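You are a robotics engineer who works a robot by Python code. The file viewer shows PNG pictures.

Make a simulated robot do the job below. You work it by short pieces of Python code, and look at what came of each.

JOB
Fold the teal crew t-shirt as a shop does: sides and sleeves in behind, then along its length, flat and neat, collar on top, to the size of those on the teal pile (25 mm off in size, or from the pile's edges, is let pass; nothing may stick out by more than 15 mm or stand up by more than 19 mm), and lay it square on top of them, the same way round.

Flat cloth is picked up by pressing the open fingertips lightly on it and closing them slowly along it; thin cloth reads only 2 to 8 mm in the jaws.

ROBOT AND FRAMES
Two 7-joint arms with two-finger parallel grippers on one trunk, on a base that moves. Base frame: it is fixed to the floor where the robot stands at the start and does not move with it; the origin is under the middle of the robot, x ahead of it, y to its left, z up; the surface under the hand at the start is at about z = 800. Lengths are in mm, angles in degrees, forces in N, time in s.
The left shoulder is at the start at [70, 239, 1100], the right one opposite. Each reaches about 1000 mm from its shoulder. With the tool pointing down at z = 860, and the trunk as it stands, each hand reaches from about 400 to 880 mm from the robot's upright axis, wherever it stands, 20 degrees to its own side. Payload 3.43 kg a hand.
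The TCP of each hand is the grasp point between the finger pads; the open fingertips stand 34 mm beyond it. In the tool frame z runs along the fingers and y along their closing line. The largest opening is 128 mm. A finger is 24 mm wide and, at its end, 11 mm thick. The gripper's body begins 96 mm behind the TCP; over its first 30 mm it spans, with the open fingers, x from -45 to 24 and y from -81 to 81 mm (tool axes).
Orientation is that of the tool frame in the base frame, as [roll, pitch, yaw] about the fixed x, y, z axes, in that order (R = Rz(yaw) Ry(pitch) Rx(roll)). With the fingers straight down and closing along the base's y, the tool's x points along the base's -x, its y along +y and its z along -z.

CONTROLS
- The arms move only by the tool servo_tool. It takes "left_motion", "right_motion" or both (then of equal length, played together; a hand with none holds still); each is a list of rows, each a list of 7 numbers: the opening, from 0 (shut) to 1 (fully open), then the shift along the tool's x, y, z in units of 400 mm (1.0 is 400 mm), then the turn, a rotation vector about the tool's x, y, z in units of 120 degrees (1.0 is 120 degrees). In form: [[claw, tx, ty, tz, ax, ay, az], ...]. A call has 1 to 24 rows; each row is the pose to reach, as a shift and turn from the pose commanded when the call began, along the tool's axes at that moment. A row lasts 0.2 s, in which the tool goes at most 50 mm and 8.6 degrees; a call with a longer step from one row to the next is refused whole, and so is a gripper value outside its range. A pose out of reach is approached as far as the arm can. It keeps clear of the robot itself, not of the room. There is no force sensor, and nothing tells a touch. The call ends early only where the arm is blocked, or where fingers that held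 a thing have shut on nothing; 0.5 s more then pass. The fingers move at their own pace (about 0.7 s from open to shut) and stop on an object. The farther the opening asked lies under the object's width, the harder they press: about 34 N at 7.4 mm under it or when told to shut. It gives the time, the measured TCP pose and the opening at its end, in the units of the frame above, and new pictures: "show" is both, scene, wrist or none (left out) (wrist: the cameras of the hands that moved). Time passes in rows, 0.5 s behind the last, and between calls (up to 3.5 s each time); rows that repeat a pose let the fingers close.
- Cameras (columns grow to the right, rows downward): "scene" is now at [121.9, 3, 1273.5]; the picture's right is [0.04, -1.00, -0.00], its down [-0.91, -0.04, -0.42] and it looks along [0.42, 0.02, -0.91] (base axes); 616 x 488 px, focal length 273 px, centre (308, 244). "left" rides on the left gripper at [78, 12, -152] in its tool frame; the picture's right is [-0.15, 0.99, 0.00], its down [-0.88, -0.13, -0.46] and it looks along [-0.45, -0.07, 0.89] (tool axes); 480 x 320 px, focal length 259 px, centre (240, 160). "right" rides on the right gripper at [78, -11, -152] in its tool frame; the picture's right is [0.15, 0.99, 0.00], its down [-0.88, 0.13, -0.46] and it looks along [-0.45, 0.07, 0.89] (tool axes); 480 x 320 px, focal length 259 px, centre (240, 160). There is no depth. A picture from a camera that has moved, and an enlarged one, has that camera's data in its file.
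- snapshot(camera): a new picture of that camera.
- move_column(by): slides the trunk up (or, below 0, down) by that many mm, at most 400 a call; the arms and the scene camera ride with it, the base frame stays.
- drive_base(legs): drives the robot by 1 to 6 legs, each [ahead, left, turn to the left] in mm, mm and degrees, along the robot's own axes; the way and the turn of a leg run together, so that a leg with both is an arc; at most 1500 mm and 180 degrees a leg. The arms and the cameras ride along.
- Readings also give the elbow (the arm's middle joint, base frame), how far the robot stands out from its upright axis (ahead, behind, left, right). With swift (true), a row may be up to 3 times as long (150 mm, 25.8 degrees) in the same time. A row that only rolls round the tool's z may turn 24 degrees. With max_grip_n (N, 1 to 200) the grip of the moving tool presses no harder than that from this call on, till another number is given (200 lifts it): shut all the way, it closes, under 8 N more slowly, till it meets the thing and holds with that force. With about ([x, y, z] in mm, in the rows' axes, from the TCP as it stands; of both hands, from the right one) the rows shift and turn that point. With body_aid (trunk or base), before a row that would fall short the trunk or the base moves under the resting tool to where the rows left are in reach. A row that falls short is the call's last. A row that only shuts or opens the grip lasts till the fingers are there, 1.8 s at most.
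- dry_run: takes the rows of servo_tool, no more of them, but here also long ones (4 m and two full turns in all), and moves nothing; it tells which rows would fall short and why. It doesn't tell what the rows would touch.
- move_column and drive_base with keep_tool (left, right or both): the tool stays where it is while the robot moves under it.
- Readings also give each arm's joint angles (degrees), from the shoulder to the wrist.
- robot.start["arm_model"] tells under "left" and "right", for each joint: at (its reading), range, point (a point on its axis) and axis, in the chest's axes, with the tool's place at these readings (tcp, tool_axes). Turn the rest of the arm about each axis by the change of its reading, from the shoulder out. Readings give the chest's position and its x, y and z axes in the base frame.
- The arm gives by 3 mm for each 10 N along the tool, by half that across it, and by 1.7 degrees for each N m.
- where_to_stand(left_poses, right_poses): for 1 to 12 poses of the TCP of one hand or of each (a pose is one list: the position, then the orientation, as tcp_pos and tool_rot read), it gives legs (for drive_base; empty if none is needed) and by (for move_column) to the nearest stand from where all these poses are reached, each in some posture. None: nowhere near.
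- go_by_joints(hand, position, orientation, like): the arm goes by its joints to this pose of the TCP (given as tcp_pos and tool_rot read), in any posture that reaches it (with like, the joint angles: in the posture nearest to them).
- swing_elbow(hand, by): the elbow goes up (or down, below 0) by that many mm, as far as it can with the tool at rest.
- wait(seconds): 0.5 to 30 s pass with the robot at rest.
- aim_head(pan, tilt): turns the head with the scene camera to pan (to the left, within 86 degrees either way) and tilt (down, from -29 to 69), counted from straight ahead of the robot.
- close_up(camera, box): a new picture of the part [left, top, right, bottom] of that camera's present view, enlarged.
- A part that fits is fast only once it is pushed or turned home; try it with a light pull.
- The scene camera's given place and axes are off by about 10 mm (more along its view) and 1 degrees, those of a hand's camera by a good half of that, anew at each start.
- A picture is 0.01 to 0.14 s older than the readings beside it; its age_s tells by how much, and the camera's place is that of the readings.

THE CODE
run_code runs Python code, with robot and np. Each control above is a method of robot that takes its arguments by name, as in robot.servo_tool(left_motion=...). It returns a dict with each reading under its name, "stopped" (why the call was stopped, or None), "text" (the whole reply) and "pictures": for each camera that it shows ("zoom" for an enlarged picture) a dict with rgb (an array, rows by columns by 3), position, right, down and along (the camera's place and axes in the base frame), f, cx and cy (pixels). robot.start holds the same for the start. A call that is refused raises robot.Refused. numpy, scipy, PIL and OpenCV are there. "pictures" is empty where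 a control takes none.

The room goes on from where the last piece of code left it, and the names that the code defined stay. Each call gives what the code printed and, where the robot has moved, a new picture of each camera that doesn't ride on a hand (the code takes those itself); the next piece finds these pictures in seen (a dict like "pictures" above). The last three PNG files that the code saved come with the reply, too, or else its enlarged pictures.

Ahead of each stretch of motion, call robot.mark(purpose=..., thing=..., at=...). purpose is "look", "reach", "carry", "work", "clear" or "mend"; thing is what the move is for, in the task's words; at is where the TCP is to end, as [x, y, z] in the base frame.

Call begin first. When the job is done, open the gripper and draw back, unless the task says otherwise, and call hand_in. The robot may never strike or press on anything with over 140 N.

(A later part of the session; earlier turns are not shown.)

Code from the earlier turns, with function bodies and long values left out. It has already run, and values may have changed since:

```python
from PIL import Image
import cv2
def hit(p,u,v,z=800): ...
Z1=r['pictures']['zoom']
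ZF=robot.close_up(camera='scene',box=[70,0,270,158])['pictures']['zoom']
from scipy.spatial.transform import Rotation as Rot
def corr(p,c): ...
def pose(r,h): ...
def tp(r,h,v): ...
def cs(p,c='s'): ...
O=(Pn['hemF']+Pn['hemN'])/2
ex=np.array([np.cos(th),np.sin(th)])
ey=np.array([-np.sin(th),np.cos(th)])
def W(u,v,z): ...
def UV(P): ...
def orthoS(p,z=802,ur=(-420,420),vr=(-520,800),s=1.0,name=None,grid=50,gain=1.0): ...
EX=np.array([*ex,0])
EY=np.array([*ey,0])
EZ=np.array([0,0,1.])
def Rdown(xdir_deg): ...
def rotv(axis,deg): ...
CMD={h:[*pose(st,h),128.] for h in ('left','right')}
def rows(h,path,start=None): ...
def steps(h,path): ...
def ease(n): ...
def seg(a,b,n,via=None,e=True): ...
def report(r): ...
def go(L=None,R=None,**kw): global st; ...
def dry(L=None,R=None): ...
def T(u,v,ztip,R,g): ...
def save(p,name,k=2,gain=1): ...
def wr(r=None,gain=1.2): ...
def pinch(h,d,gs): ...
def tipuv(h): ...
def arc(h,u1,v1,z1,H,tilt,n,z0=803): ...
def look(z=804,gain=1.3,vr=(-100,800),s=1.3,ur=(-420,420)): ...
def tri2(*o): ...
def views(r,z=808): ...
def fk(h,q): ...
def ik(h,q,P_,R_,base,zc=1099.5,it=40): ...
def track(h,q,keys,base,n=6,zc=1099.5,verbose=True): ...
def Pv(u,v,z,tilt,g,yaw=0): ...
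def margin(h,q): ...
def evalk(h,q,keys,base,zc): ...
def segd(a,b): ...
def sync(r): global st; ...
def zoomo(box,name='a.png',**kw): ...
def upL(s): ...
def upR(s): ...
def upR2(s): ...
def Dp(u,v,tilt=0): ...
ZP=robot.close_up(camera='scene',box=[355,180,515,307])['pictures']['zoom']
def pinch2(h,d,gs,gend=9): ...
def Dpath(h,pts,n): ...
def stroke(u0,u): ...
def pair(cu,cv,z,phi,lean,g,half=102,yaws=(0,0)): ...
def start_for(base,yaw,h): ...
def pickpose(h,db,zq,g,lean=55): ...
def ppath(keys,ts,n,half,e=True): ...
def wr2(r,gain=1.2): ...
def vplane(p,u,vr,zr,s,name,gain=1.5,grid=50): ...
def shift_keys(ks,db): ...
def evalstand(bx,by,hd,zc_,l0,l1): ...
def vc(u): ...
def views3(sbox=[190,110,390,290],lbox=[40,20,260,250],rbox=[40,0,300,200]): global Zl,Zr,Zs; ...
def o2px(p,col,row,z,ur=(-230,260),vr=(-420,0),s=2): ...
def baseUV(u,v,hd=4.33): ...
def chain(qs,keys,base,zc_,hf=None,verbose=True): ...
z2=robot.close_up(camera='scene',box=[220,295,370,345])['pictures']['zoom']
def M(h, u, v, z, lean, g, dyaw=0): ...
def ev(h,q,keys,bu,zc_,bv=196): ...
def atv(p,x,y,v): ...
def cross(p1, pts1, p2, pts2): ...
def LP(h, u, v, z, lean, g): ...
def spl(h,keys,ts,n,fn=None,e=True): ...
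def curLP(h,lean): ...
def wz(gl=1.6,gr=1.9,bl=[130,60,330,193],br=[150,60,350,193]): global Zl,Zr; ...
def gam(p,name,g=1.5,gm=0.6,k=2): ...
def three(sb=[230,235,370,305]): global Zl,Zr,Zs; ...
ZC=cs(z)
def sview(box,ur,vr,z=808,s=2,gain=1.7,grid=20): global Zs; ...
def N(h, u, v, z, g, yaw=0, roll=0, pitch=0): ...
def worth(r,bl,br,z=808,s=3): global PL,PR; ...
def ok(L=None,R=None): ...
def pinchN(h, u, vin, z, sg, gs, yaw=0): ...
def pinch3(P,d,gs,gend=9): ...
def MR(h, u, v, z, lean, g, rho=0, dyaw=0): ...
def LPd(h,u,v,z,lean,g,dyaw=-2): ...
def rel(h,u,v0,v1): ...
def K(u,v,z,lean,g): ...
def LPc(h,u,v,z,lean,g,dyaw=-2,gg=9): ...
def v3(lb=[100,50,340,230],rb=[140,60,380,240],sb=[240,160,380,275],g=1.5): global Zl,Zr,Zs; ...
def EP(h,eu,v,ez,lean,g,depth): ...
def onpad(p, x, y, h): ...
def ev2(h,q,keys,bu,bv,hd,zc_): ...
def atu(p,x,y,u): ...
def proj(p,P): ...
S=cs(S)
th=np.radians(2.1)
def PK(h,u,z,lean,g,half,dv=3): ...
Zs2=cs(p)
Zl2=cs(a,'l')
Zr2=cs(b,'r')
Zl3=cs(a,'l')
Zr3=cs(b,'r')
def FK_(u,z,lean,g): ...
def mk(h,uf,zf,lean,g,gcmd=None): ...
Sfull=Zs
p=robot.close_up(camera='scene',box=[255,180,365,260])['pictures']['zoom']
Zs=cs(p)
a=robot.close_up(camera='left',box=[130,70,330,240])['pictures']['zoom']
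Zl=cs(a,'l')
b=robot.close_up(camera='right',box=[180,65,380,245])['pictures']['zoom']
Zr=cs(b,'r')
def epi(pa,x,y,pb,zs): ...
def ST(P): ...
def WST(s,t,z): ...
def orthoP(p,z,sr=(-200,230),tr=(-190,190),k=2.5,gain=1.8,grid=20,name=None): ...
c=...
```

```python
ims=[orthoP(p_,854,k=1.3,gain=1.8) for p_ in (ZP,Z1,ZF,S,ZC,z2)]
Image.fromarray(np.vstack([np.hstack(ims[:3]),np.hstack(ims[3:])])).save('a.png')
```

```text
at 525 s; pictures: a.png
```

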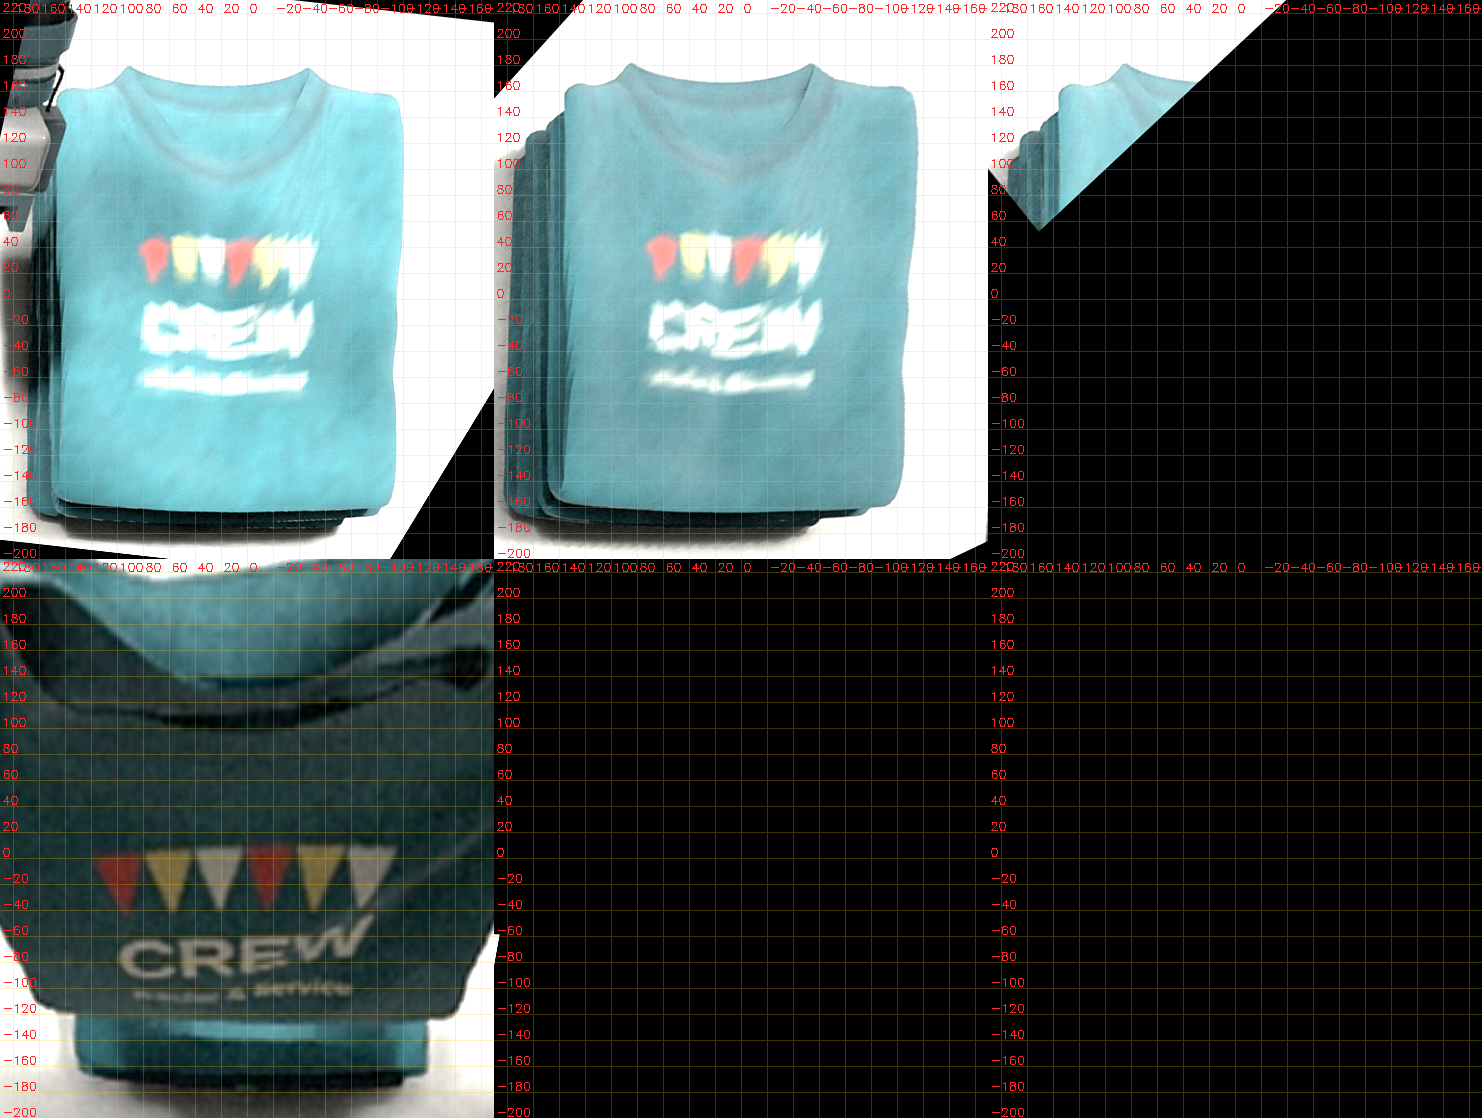

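```python
def sth(p,x,y,z): return ST(hit(p,x/2,y/2,z)).round(1)
print('pile top shirt left',[[sth(Zl3,x,y,z).tolist() for z in (842,850)] for x,y in [(460,82),(600,76),(760,66),(800,72),(900,270)]])
print('pile 2nd left',[[sth(Zl3,x,y,z).tolist() for z in (825,835)] for x,y in [(460,72),(750,55)]])
print('pile low left',[[sth(Zl3,x,y,z).tolist() for z in (808,820)] for x,y in [(0,56),(460,42),(815,30)]])
print('pile top shirt right',[[sth(Zr3,x,y,z).tolist() for z in (842,850)] for x,y in [(490,72),(300,66),(125,64),(90,85),(20,220)]])
print('pile 2nd right',[[sth(Zr3,x,y,z).tolist() for z in (825,835)] for x,y in [(178,42),(500,55)]])
print('pile low right',[[sth(Zr3,x,y,z).tolist() for z in (808,820)] for x,y in [(240,2),(600,28),(950,60)]])
print('mine left',[[sth(Zl3,x,y,z).tolist() for z in (860,875)] for x,y in [(0,72),(200,70),(400,63)]])
print('mine right hem',[[sth(Zr3,x,y,z).tolist() for z in (855,865)] for x,y in [(520,70),(700,70),(950,67)]])
print('mine right top',[[sth(Zr3,x,y,z).tolist() for z in (872,880)] for x,y in [(540,141),(700,142),(950,141)]])
print('now right hem',[[sth(Zr,x,y,z).tolist() for z in (858,868)] for x,y in [(385,140),(450,118),(520,106),(650,113),(800,133),(950,150)]])
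print('now right top',[[sth(Zr,x,y,z).tolist() for z in (875,885)] for x,y in [(385,198),(500,196),(600,177),(700,181),(800,195),(950,213)]])
print('now left top',[[sth(Zl,x,y,z).tolist() for z in (865,875,885)] for x,y in [(410,80),(330,84),(230,78),(150,92),(0,122)]])
```

```text
pile top shirt left [[[82.2, 134.6], [85.6, 136.9]], [[114.2, 134.8], [116.3, 137.1]], [[146.5, 135.6], [147.4, 137.9]], [[154.0, 134.2], [154.7, 136.5]], [[174.5, 91.9], [174.3, 95.8]]]
pile 2nd left [[[75.5, 132.2], [79.6, 134.9]], [[142.5, 133.4], [143.8, 136.0]]]
pile low left [[[-85.5, 138.3], [-73.1, 141.1]], [[69.5, 135.2], [74.4, 138.1]], [[154.3, 133.8], [155.1, 136.7]]]
pile top shirt right [[[71.1, -134.9], [74.9, -137.0]], [[118.3, -134.1], [120.4, -136.2]], [[155.6, -132.7], [156.3, -134.9]], [[162.6, -127.8], [163.1, -130.2]], [[177.6, -97.2], [177.5, -100.7]]]
pile 2nd right [[[142.6, -133.6], [144.0, -136.1]], [[60.8, -135.0], [65.7, -137.5]]]
pile low right [[[125.6, -140.1], [128.0, -142.6]], [[21.9, -140.3], [29.2, -142.8]], [[-122.3, -138.3], [-108.0, -141.0]]]
mine left [[[-33.2, 146.4], [-17.5, 150.1]], [[26.7, 144.6], [37.8, 148.5]], [[76.9, 144.2], [84.1, 148.1]]]
mine right hem [[[69.7, -139.2], [74.9, -141.8]], [[19.0, -141.6], [26.7, -144.1]], [[-67.5, -146.6], [-55.5, -148.9]]]
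mine right top [[[70.4, -127.9], [74.9, -130.7]], [[26.6, -128.4], [33.0, -131.2]], [[-57.7, -130.2], [-47.7, -132.9]]]
now right hem [[[164.7, -113.9], [163.9, -116.4]], [[144.6, -125.5], [144.4, -127.6]], [[123.0, -133.8], [123.6, -135.7]], [[82.2, -139.6], [84.0, -141.3]], [[35.7, -142.4], [39.1, -144.0]], [[-8.8, -146.1], [-4.0, -147.6]]]
now right top [[[159.8, -99.2], [159.1, -102.3]], [[123.2, -107.7], [123.8, -110.6]], [[94.2, -120.3], [95.8, -122.7]], [[64.5, -125.3], [67.0, -127.6]], [[34.6, -127.1], [38.1, -129.3]], [[-8.6, -130.7], [-3.6, -132.8]]]
now left top [[[148.3, 134.9], [147.9, 136.9], [147.5, 138.9]], [[124.8, 138.0], [125.1, 140.0], [125.5, 141.9]], [[97.0, 144.9], [98.3, 146.6], [99.6, 148.3]], [[73.9, 145.1], [76.0, 146.8], [78.1, 148.5]], [[31.2, 144.5], [34.7, 146.2], [38.3, 147.9]]]
at 525 s; pictures: none, as the robot has not moved
```

```python
import scipy.ndimage as ndi
def grab(cam,box):
    p=robot.close_up(camera=cam,box=box)['pictures']['zoom'];return cs(p,{'scene':'s','left':'l','right':'r'}[cam])
def avg(cam,box,n=4):
    ps=[grab(cam,box) for _ in range(n)];q=dict(ps[0]);q['rgb']=np.mean([p['rgb'].astype(np.float32) for p in ps],0);return q
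def warp(p,z,sr,tr,k):
    ss=sr[1]-(np.arange(int((sr[1]-sr[0])*k))+.5)/k; ts=tr[1]-(np.arange(int((tr[1]-tr[0])*k))+.5)/k
    S,T_=np.meshgrid(ss,ts,indexing='ij')
    U=S*np.cos(th)-T_*np.sin(th);V=-207+S*np.sin(th)+T_*np.cos(th)
    P=np.concatenate([O+U[...,None]*ex+V[...,None]*ey,np.full(U.shape+(1,),z)],-1)
    uv=proj(p,P).astype(np.float32)
    g=np.log(p['rgb'].astype(np.float32)[...,1:].mean(-1)+5)
    teal=((p['rgb'][...,1].astype(np.float32)>1.25*p['rgb'][...,0])).astype(np.float32)
    return cv2.remap(g,uv[...,0]-0.5,uv[...,1]-0.5,cv2.INTER_LINEAR),cv2.remap(teal,uv[...,0]-0.5,uv[...,1]-0.5,cv2.INTER_LINEAR)
def sweep(pairs,sr,tr,zs,k=1,w=7):
    out=[]
    for z in zs:
        tot=0;wt=0
        for a,b in pairs:
            A,ma=warp(a,z,sr,tr,k);B,mb=warp(b,z,sr,tr,k)
            m=((ndi.minimum_filter(ma,3)>0.9)&(ndi.minimum_filter(mb,3)>0.9)).astype(np.float32)
            def hp(X):
                G=lambda Y,s: ndi.gaussian_filter(Y*m,s)/(ndi.gaussian_filter(m,s)+1e-4)
                return (G(X,0.9*k)-G(X,4*k))*m
            A=np.tanh(hp(A)/0.02);B=np.tanh(hp(B)/0.02);G=lambda X: ndi.gaussian_filter(X,w*k)
            n=G(A*B)/np.sqrt(G(A*A)*G(B*B)+1e-6);ww=G(m)
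            tot=tot+n*ww;wt=wt+ww
        out.append(tot/(wt+0.15))
    out=np.array(out);return np.array(zs)[out.argmax(0)],out.max(0)
SA=avg('scene',[245,195,375,315]);LA_=avg('left',[0,70,290,290]);RA_=avg('right',[210,70,480,290])
import matplotlib;matplotlib.use('Agg');import matplotlib.pyplot as plt
def showH(H,Q,sr,tr,name,q=0.3):
    plt.figure(figsize=(10,10));plt.imshow(np.where(Q>q,H,np.nan),extent=[tr[1],tr[0],sr[0],sr[1]],cmap='turbo',vmin=860,vmax=900);plt.colorbar();plt.grid(alpha=.3);plt.tight_layout();plt.savefig(name,dpi=90);plt.close()
H,Q=sweep([(SA,LA_),(SA,RA_),(LA_,RA_)],(-170,200),(-160,160),np.arange(856,906,1.))
showH(H,Q,(-170,200),(-160,160),'a.png')
```

```text
Traceback (most recent call last):
  File "code227", line 31, in <module>
    import matplotlib;matplotlib.use('Agg');import matplotlib.pyplot as plt
    ^^^^^^^^^^^^^^^^^
ModuleNotFoundError: No module named 'matplotlib'
at 525 s; pictures: 769_zoom.png, 770_zoom.png, 771_zoom.png
```

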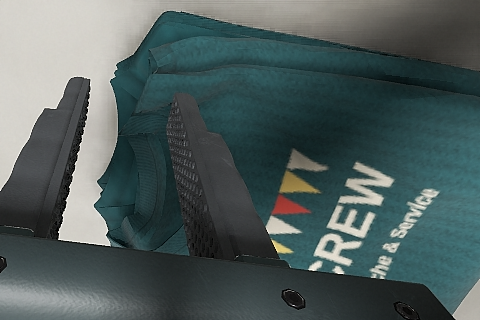

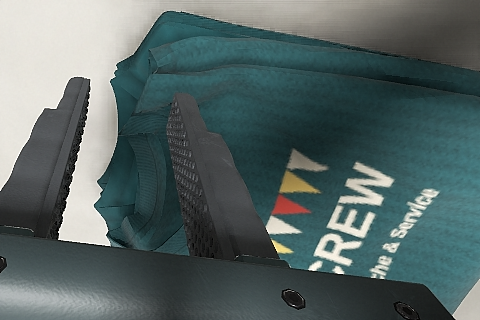

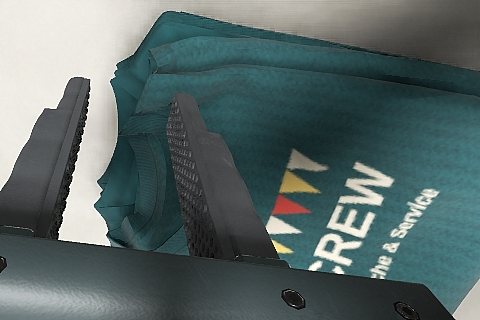

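```python
def showH(H,Q,sr,tr,name,q=0.3,k=3):
    c=cv2.applyColorMap(np.clip((H-860)/40*255,0,255).astype(np.uint8),cv2.COLORMAP_TURBO)[...,::-1].copy();c[Q<q]=255
    c=cv2.resize(c,None,fx=k,fy=k,interpolation=cv2.INTER_NEAREST)
    for s in range(int(np.ceil(sr[0]/20))*20,sr[1],20):
        cv2.putText(c,str(s),(0,(sr[1]-s)*k+4),0,0.4,(255,0,0),1)
        for t in range(int(np.ceil(tr[0]/20))*20+20,tr[1],20):
            i,j=sr[1]-s,tr[1]-t
            if i<H.shape[0] and j<H.shape[1] and Q[i,j]>q: cv2.putText(c,str(int(H[i,j]-800)),(j*k-8,i*k+4),0,0.45,(0,0,0),1)
    for t in range(int(np.ceil(tr[0]/20))*20+20,tr[1],20): cv2.putText(c,str(t),((tr[1]-t)*k-12,10),0,0.4,(255,0,0),1)
    Image.fromarray(c).save(name)
H,Q=sweep([(SA,LA_),(SA,RA_),(LA_,RA_)],(-170,200),(-160,160),np.arange(856,906,1.))
showH(H,Q,(-170,200),(-160,160),'a.png')
```

```text
at 525 s; pictures: a.png
```

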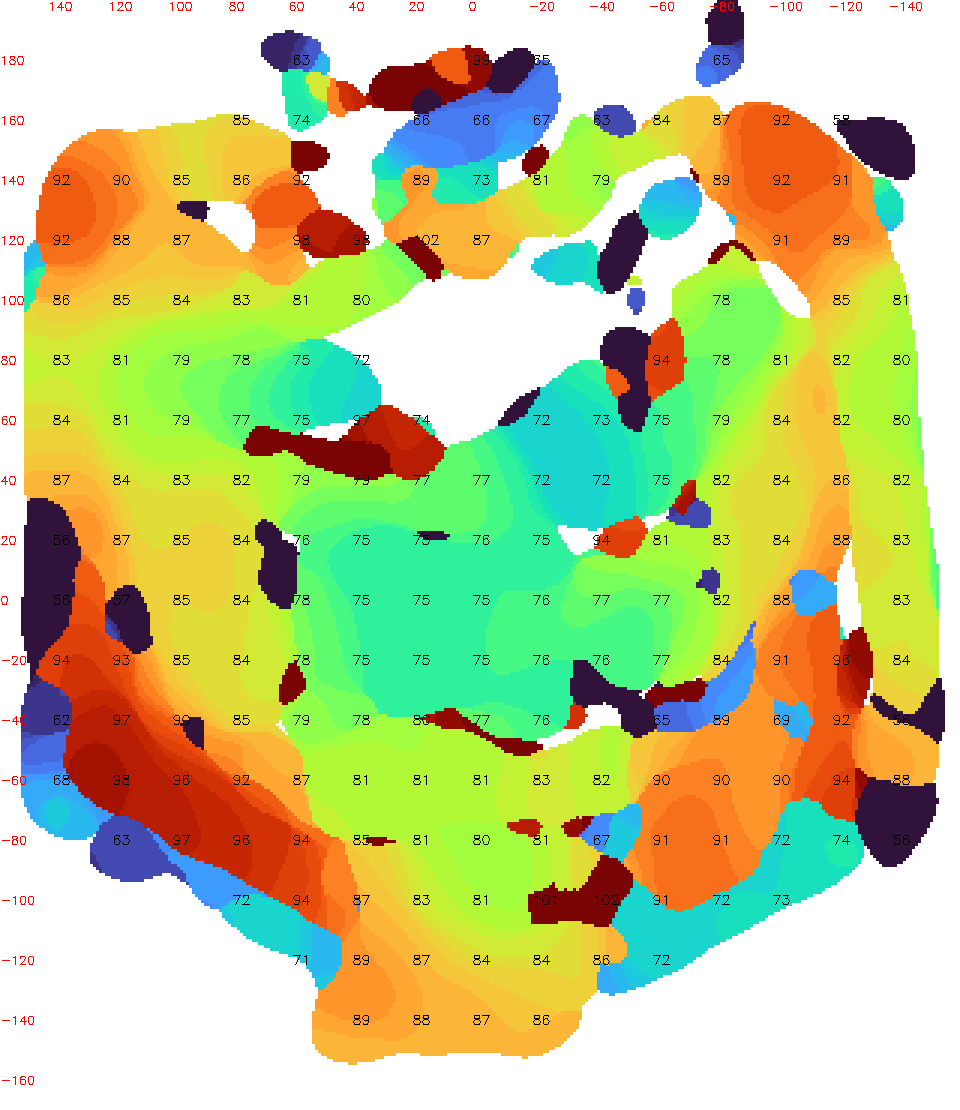

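```python
H2,Q2=sweep([(Zs2,Zl2),(Zs2,Zr2),(SA,Zl2),(SA,Zr2)],(-180,60),(-160,160),np.arange(856,906,1.),w=8)
showH(H2,Q2,(-180,60),(-160,160),'a.png',q=0.25)
gam(Zr2,'b.png',2.2,0.9);gam(Zl2,'c.png',1.5,1.1)
```

```text
at 525 s; pictures: a.png, b.png, c.png
```

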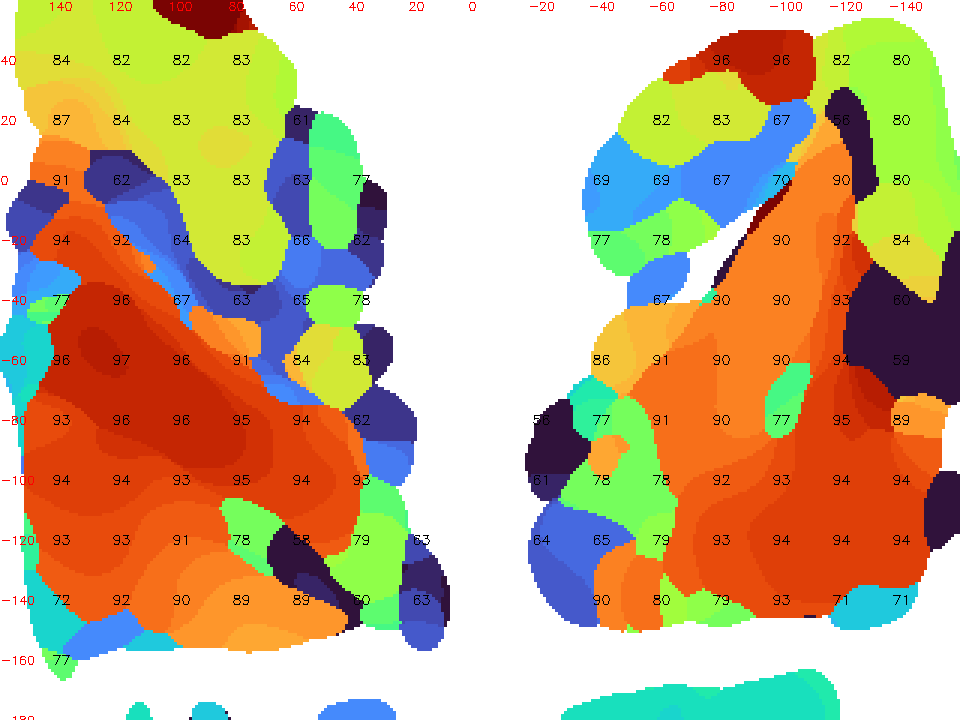

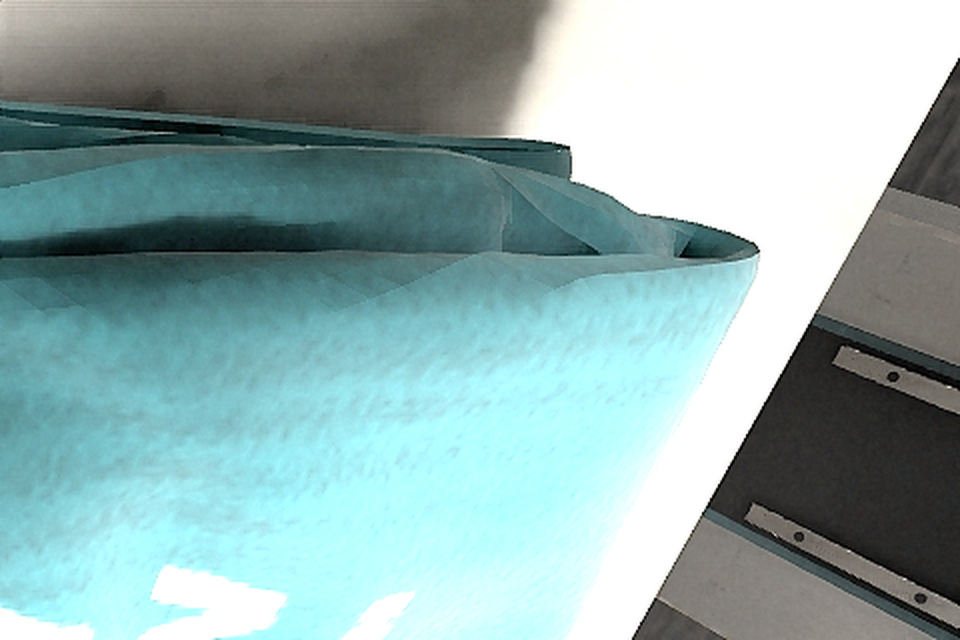

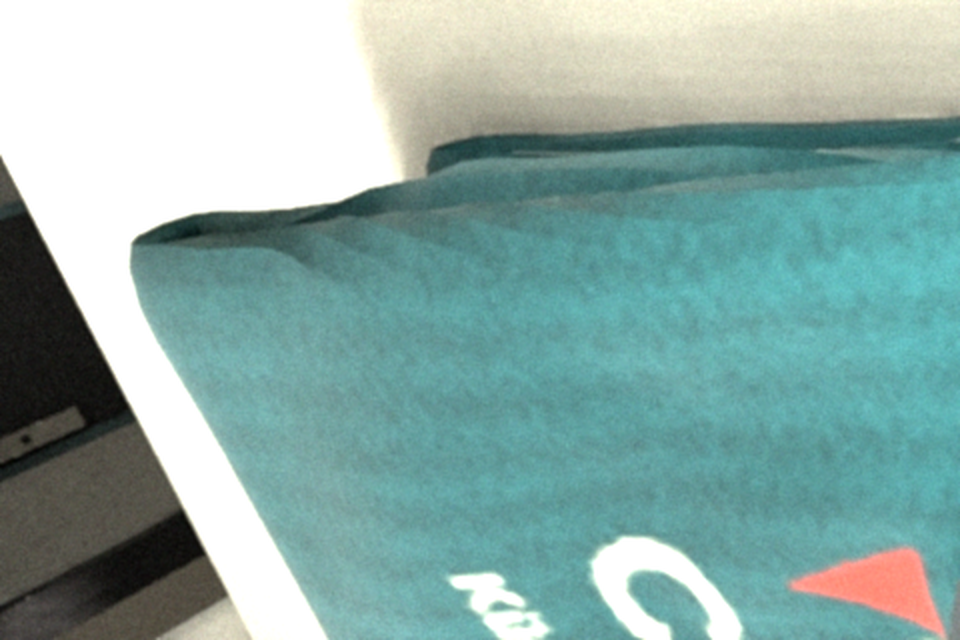

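```python
def MS(h,s,t,z,g,lean=0,dyaw=0):
    u=s*np.cos(th)-t*np.sin(th);v=-207+s*np.sin(th)+t*np.cos(th)
    return M(h,u,v,z,lean,g,2.1+dyaw)
def tipst(h):
    p,R_,g=CMD[h];t=p+34*R_[:,2];return (*ST(t).round(1),round(t[2],1))
print(tipst('left'),tipst('right'))
sl,tl,zl_=tipst('left');sr_,tr_,zr_=tipst('right')
L=spl('left',[(sl,tl,zl_,45,-10,0),(134,121,915,16,-2,0),(128,121,872,14,0,0)],[0,1.2,2.2],8,fn=MS)
R=spl('right',[(sr_,tr_,zr_,45,-10,0),(141,-90,915,16,-2,7),(137,-88,872,14,0,9)],[0,1.2,2.2],8,fn=MS)
print(ok(L,R))
d=robot.dry_run(left_motion=rows('left',L),right_motion=rows('right',R));print(d['text'][:300])
L2=[MS('left',136,115,872,14,0,-2)];R2=[MS('right',152,-114,872,14,0,-9)]
d=robot.dry_run(left_motion=rows('left',L+L2),right_motion=rows('right',R+R2));print(d['text'][:300])
```

```text
(np.float64(160.1), np.float64(123.0), np.float64(981.1)) (np.float64(160.1), np.float64(-113.0), np.float64(981.1))
[(np.float64(19.6), np.float64(2.3)), (np.float64(19.9), np.float64(3.1))]
every row is in reach
True
every row is in reach
every row is in reach
at 525 s; pictures: scene
```

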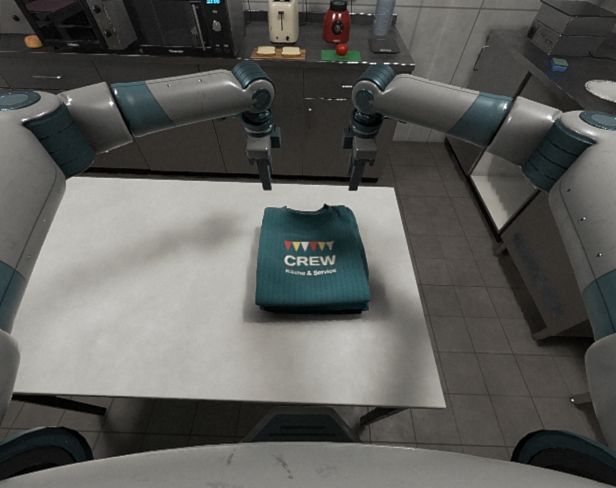

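```python
robot.mark(purpose='reach',thing='shoulders of the teal crew t-shirt',at=list(map(float,R[-1][0])))
r=go(L,R)
v3(lb=[100,50,380,240],rb=[120,50,400,240],sb=[245,175,375,275],g=1.4)
```

```text
left tip uvz [123.3 -80.7] 871.6 err [-0.3  0.6 -0.4] ang 0.2 grip 14.4 J [79.4, 19.8, -93.2, 72.9, 81.9, -80.5, -35.2]
right tip uvz [ 140.3 -289.8] 872.3 err [0.2 0.1 0.3] ang 0.1 grip 14.1 J [78.8, 18.6, -91.6, 69.4, 81.6, -81.3, -48.1]
t 527.1 stopped None base [-39.4, -586.0, 5.7] chest [-31.6, -581.9, 1281.8]
at 527 s; pictures: scene, a.png, b.png, z.png
```

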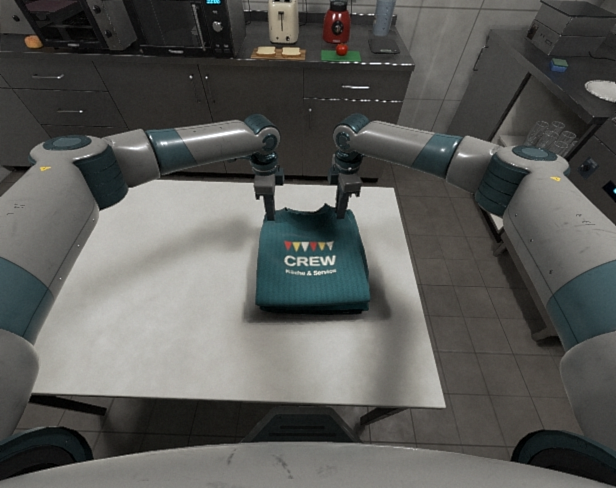

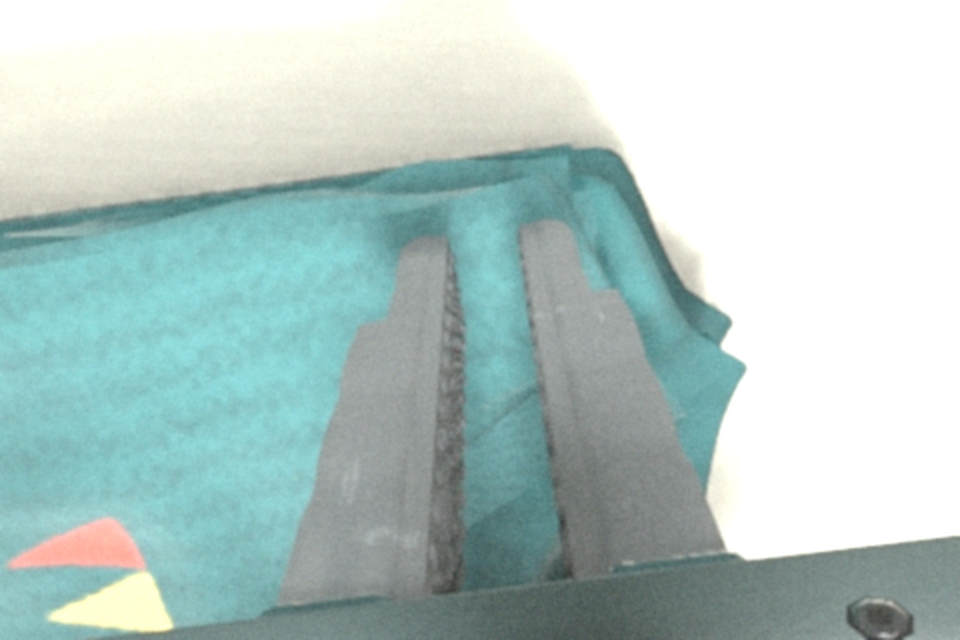

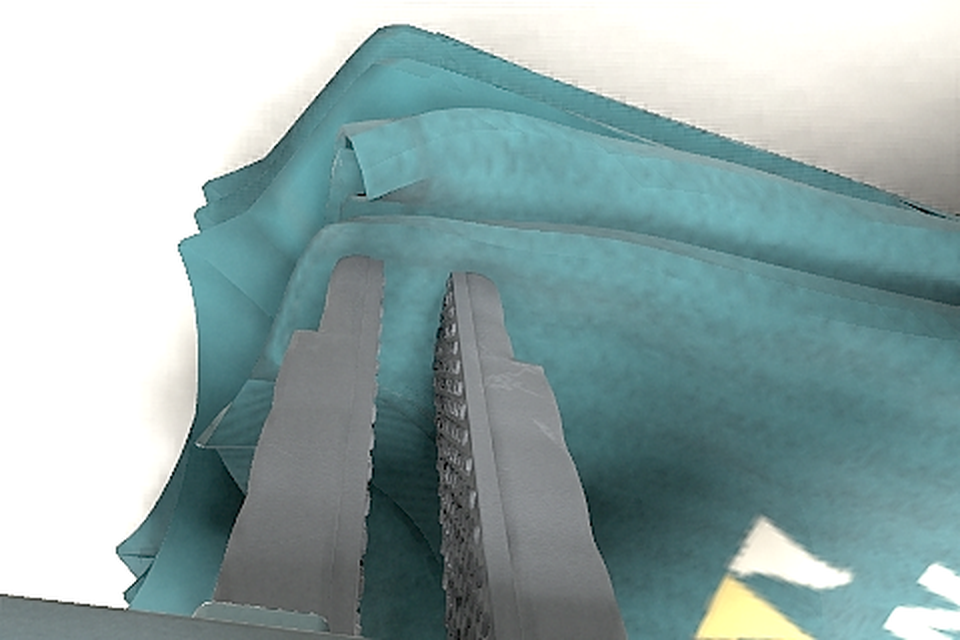

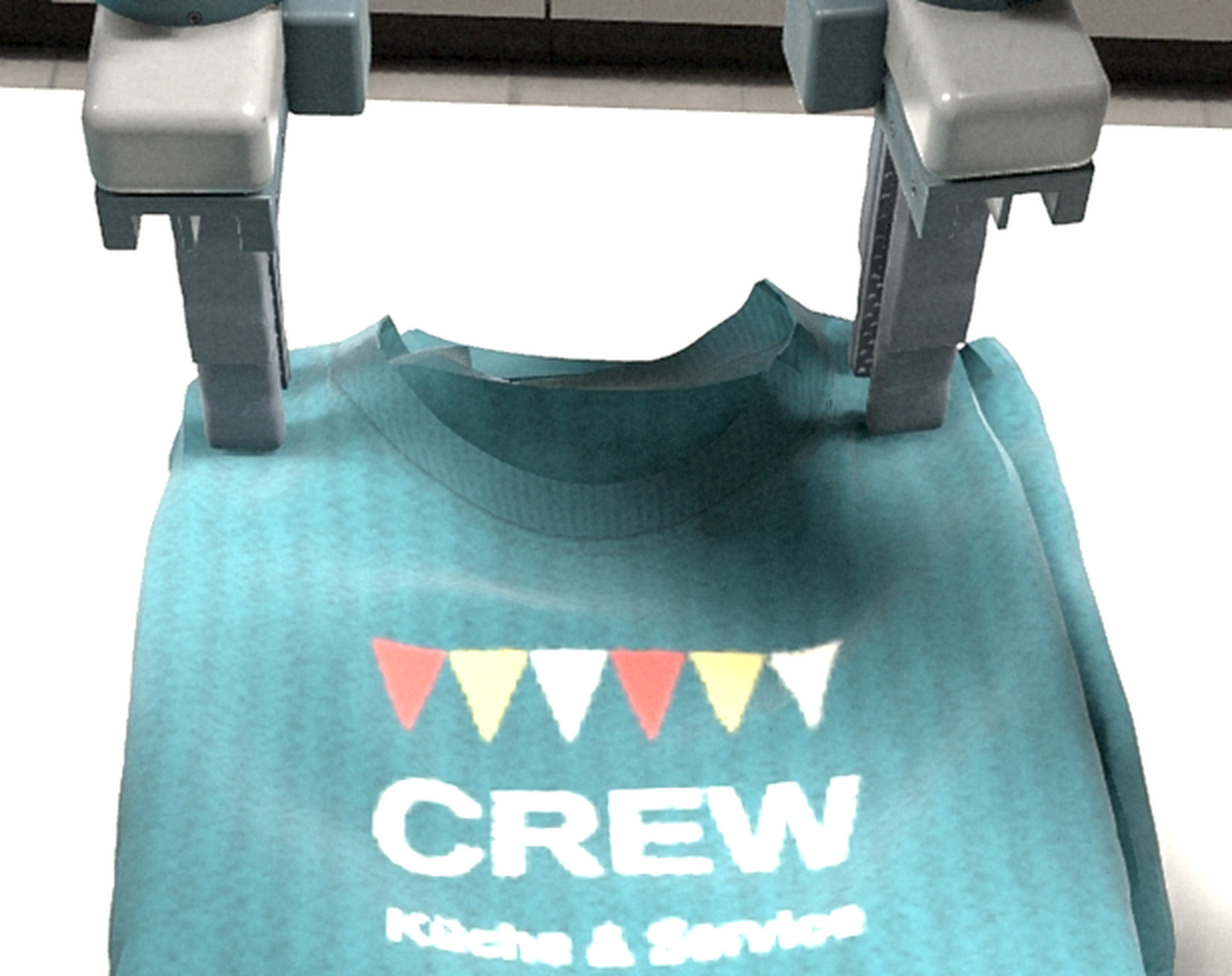

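```python
S_a=grab('scene',[220,170,400,320])
L=spl('left',[(128,121,872,14,0,0),(133,118,872,14,0,-1)],[0,1],4,fn=MS)
R=spl('right',[(137,-88,872,14,0,9),(146,-104,873,14,0,-2)],[0,1],4,fn=MS)
robot.mark(purpose='work',thing='smooth the shoulders of the teal crew t-shirt',at=list(map(float,R[-1][0])))
r=go(L,R)
v3(lb=[100,50,380,240],rb=[120,50,400,240],sb=[220,170,400,320],g=1.4)
Image.fromarray(np.hstack([orthoP(S_a,875,k=2),orthoP(Zs,875,k=2)])).save('z.png')
```

```text
left tip uvz [128.4 -83.8] 872.0 err [-0.2  0.3  0. ] ang 0.2 grip 14.4 J [79.4, 18.8, -93.0, 71.1, 82.2, -80.7, -37.0]
right tip uvz [ 149.8 -305.9] 873.4 err [ 0.1 -0.4  0.4] ang 0.3 grip 14.1 J [78.5, 19.5, -90.5, 67.9, 81.3, -81.6, -39.4]
t 528.7 stopped None base [-39.4, -586.0, 5.7] chest [-31.7, -582.0, 1281.8]
at 529 s; pictures: scene, a.png, b.png, z.png
```

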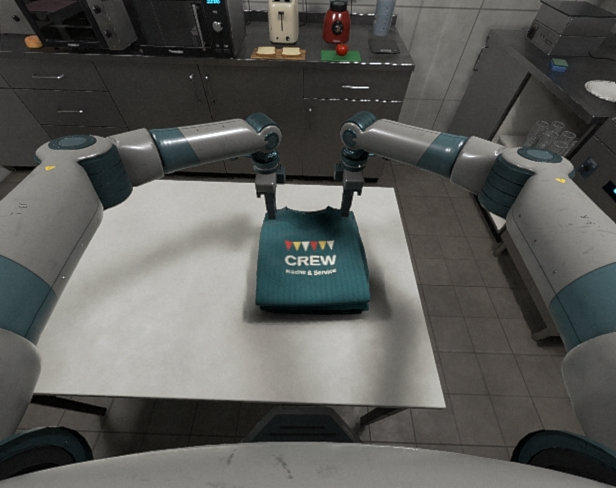

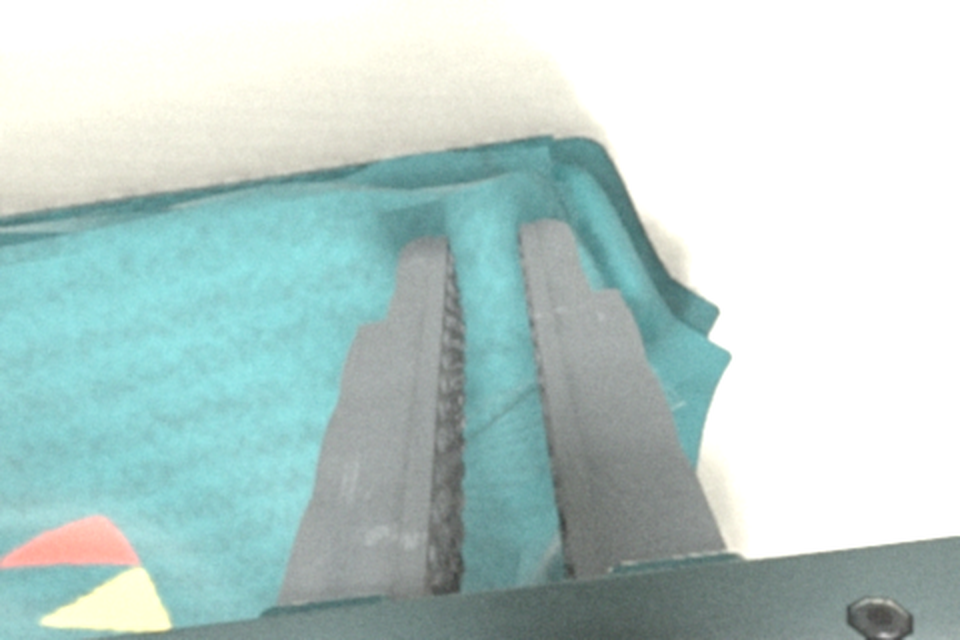

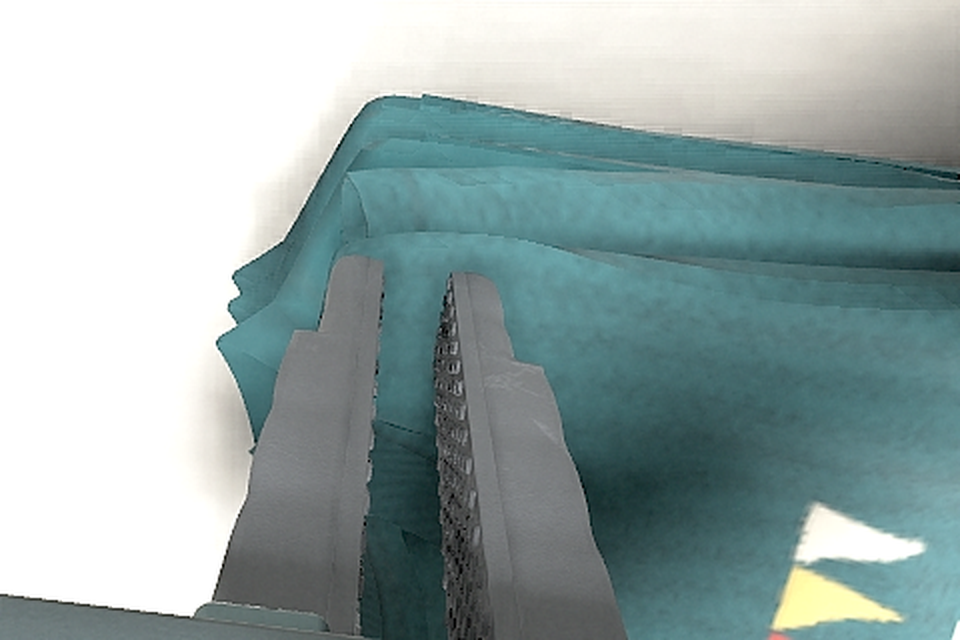

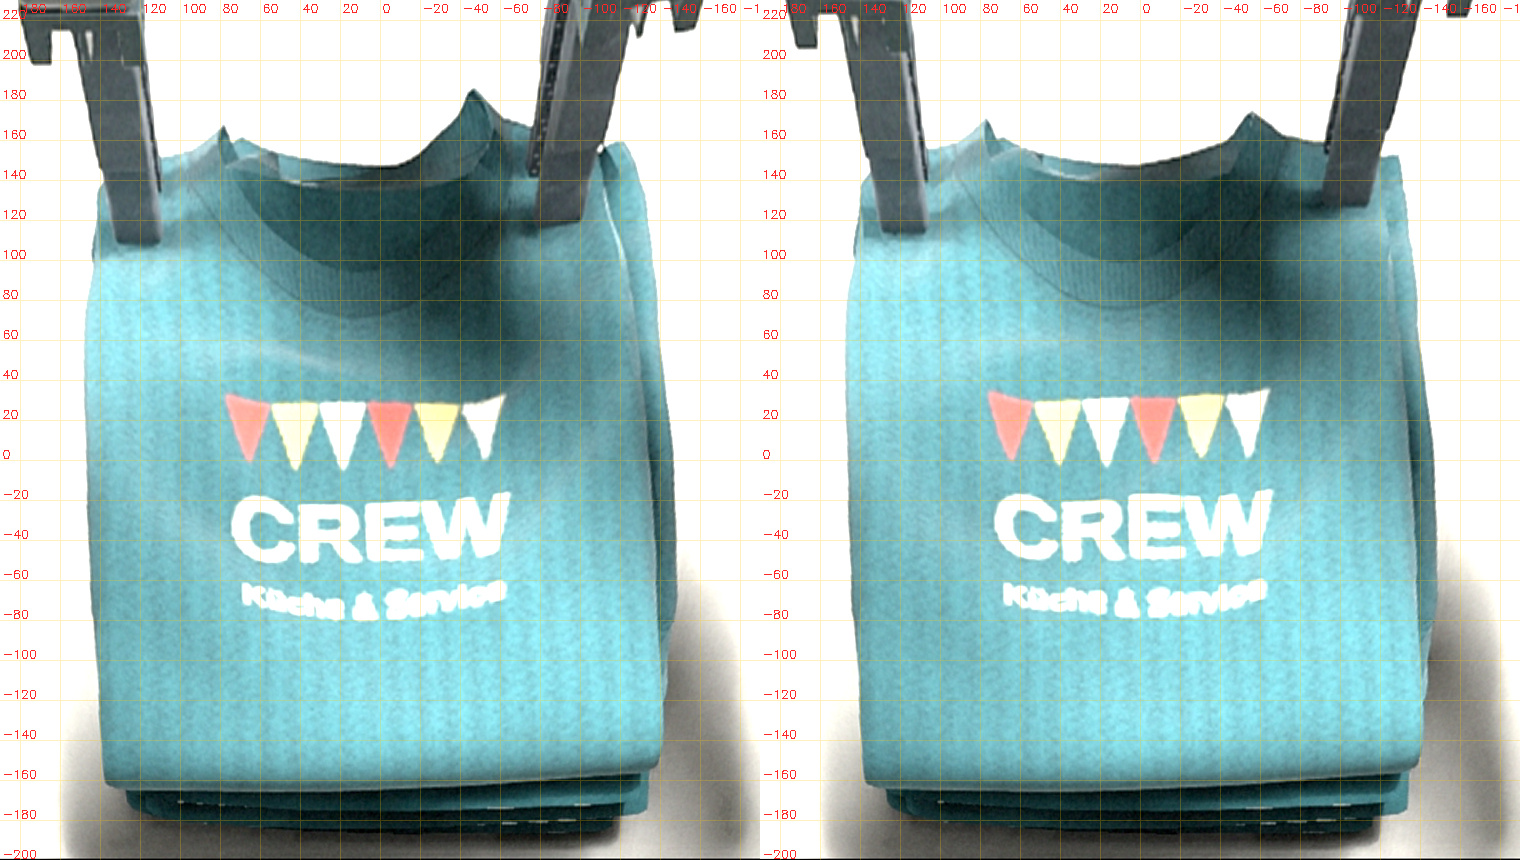

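```python
S_b=Zs
L=spl('left',[(133,118,872,14,0,-1),(143,113,872,14,0,-2)],[0,1],4,fn=MS)
R=spl('right',[(146,-104,873,14,0,-2),(153,-114,872,14,0,-6)],[0,1],4,fn=MS)
robot.mark(purpose='work',thing='smooth the shoulders of the teal crew t-shirt',at=list(map(float,R[-1][0])))
r=go(L,R)
v3(lb=[100,50,380,240],rb=[120,50,400,240],sb=[220,170,400,320],g=1.4)
Image.fromarray(np.hstack([orthoP(S_b,875,k=2),orthoP(Zs,875,k=2)])).save('z.png')
```

```text
left tip uvz [138.4 -88.6] 872.0 err [-0.2  0.2  0. ] ang 0.4 grip 14.4 J [79.4, 17.2, -92.7, 67.7, 82.6, -80.9, -39.7]
right tip uvz [ 157.4 -314.8] 872.4 err [0.4 0.6 0.4] ang 0.2 grip 14.1 J [78.4, 19.3, -90.1, 65.7, 81.3, -81.9, -37.6]
t 530.0 stopped None base [-39.4, -586.0, 5.7] chest [-31.6, -582.0, 1281.8]
at 530 s; pictures: scene, a.png, b.png, z.png
```

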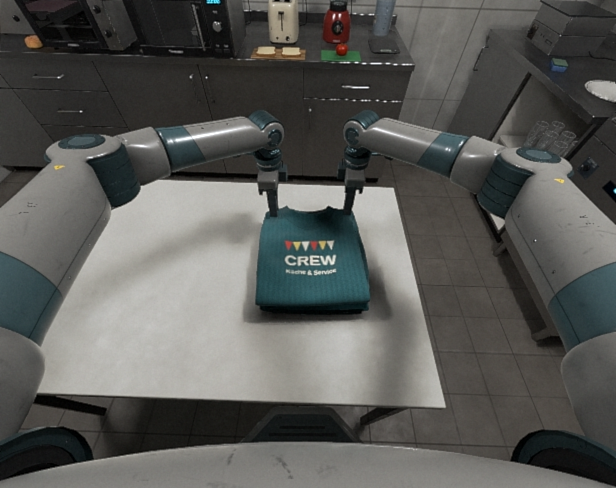

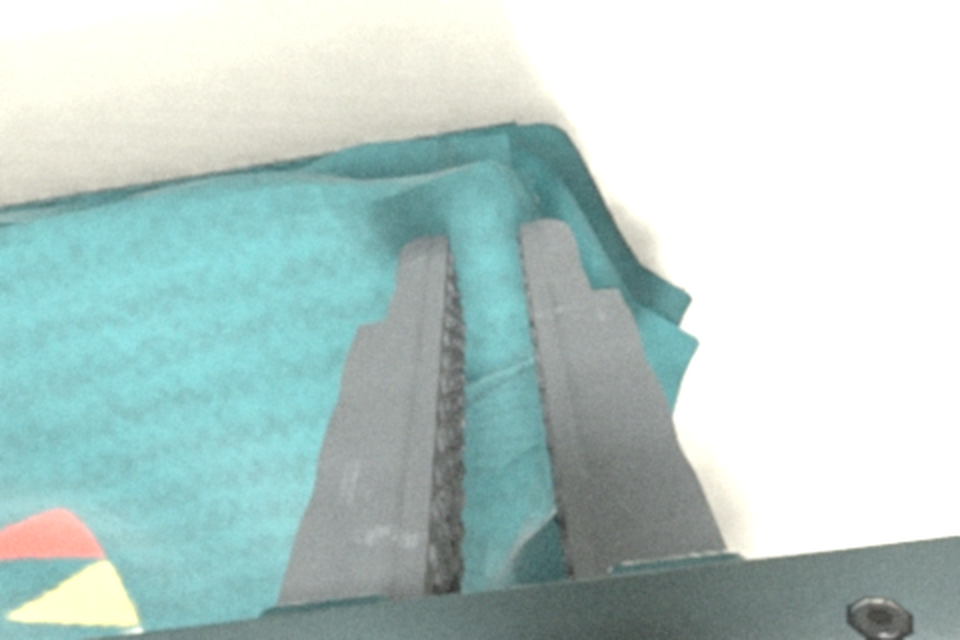

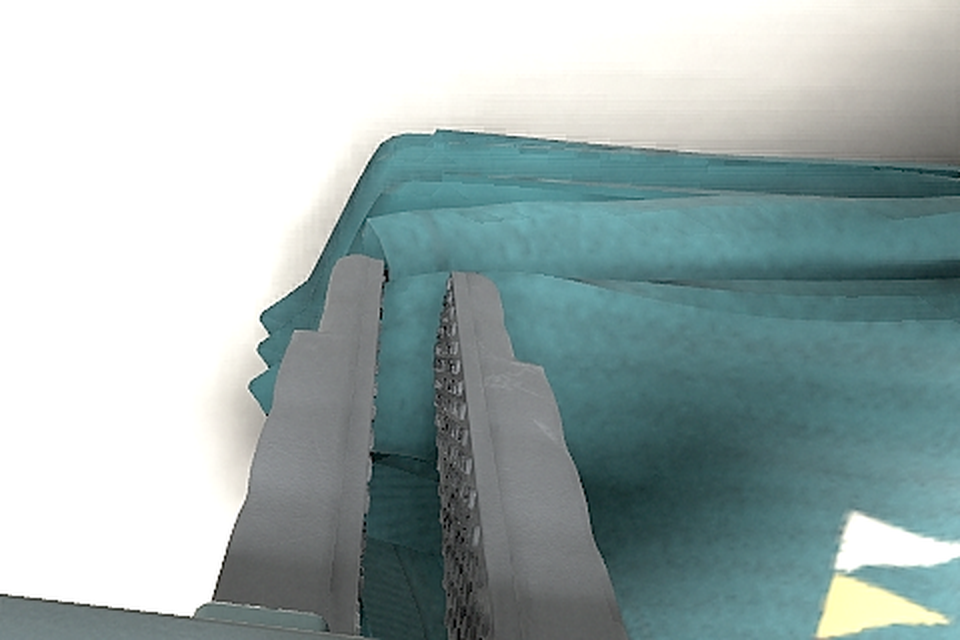

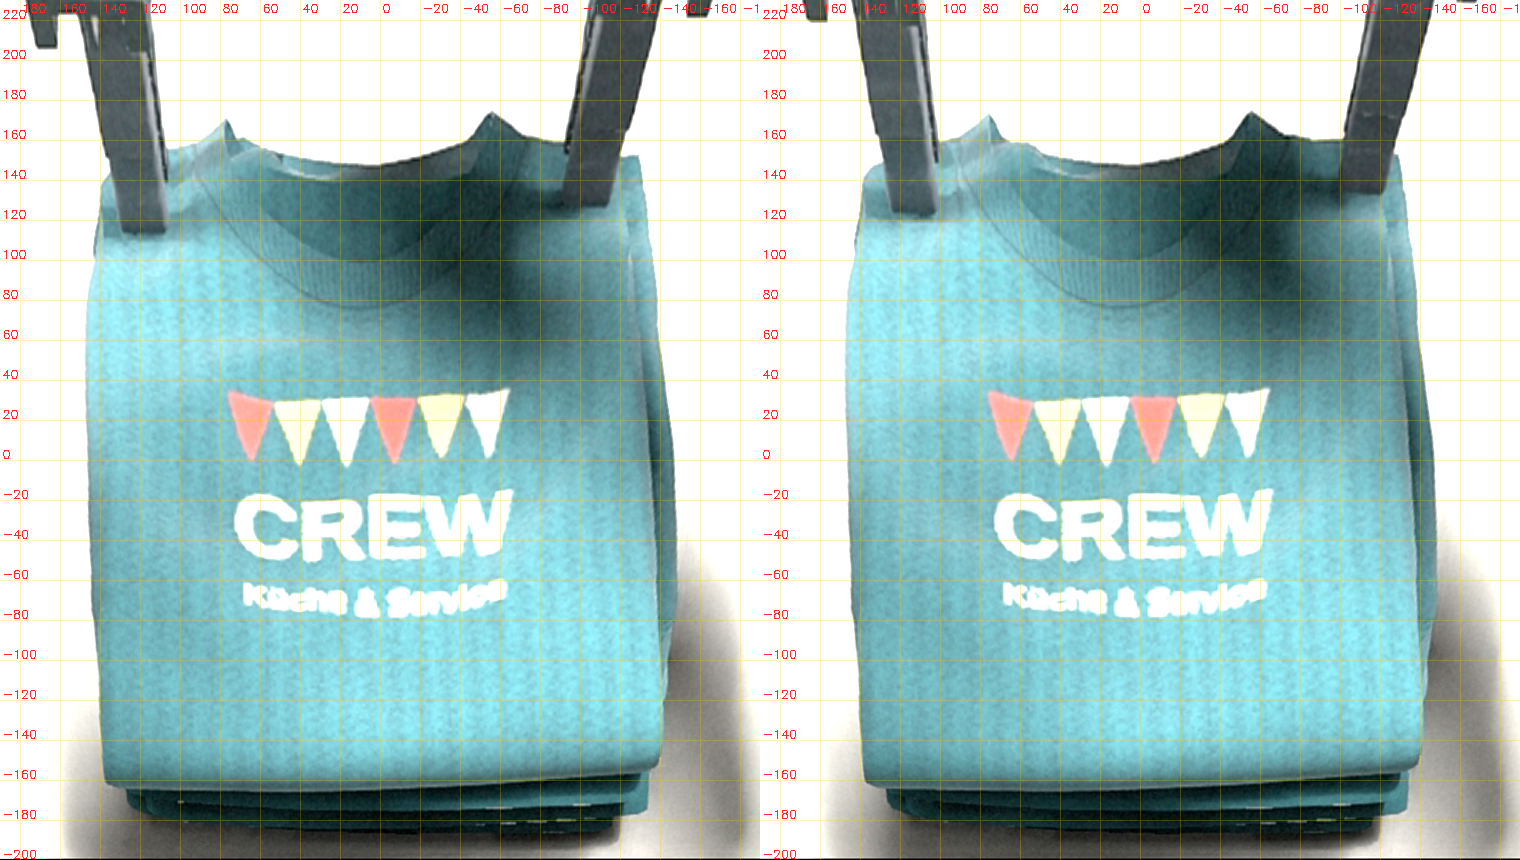

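```python
def NS(h,s,t,z,g,yaw=0,roll=0,pitch=0):
    u=s*np.cos(th)-t*np.sin(th);v=-207+s*np.sin(th)+t*np.cos(th)
    R_=rotv(EZ,2.1)@rotv(EX,roll)@rotv(EY,pitch)@Rdown(yaw)
    return T(u,v,z,R_,g)
a=NS('right',153,-114,872,14,-96,0);print(np.round(a[0]-CMD['right'][0],2),np.degrees(Rot.from_matrix(a[1].T@CMD['right'][1]).magnitude()))
keys=[(153,-114,872,14,-96,0),(151,-116,900,16,-92,1),(110,-135,935,26,-62,14),(40,-152,935,32,-22,31),(-10,-152,925,34,0,40)]
R=spl('right',keys,[0,1,2.6,4.4,5.8],18,fn=NS)
print(ok(None,R) if False else '')
rr=rows('right',R);rr_=np.array(rr)
print(np.round(np.linalg.norm(np.diff(np.vstack([np.zeros(3),rr_[:,1:4]]),axis=0),axis=1)*400,0))
print([round(np.degrees(Rot.from_matrix(x[1].T@y[1]).magnitude()),1) for x,y in zip([CMD['right']]+R[:-1],R)])
d=robot.dry_run(right_motion=rows('right',R+[NS('right',-10,-110,878,32,0,40),NS('right',-10,-135,890,32,0,40)]));print(d['text'][:500])
```

```text
[0. 0. 0.] 7.802186240489786e-15

[ 4.  6.  7.  8. 10. 15. 18. 18. 16. 19. 19. 17. 15. 13. 11.  9.  7.  5.]
[np.float64(0.1), np.float64(0.5), np.float64(1.1), np.float64(1.7), np.float64(3.1), np.float64(6.8), np.float64(9.7), np.float64(10.7), np.float64(10.2), np.float64(11.1), np.float64(11.0), np.float64(9.7), np.float64(7.8), np.float64(6.4), np.float64(5.2), np.float64(4.0), np.float64(3.0), np.float64(2.0)]
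every row is in reach
at 530 s; pictures: scene
```

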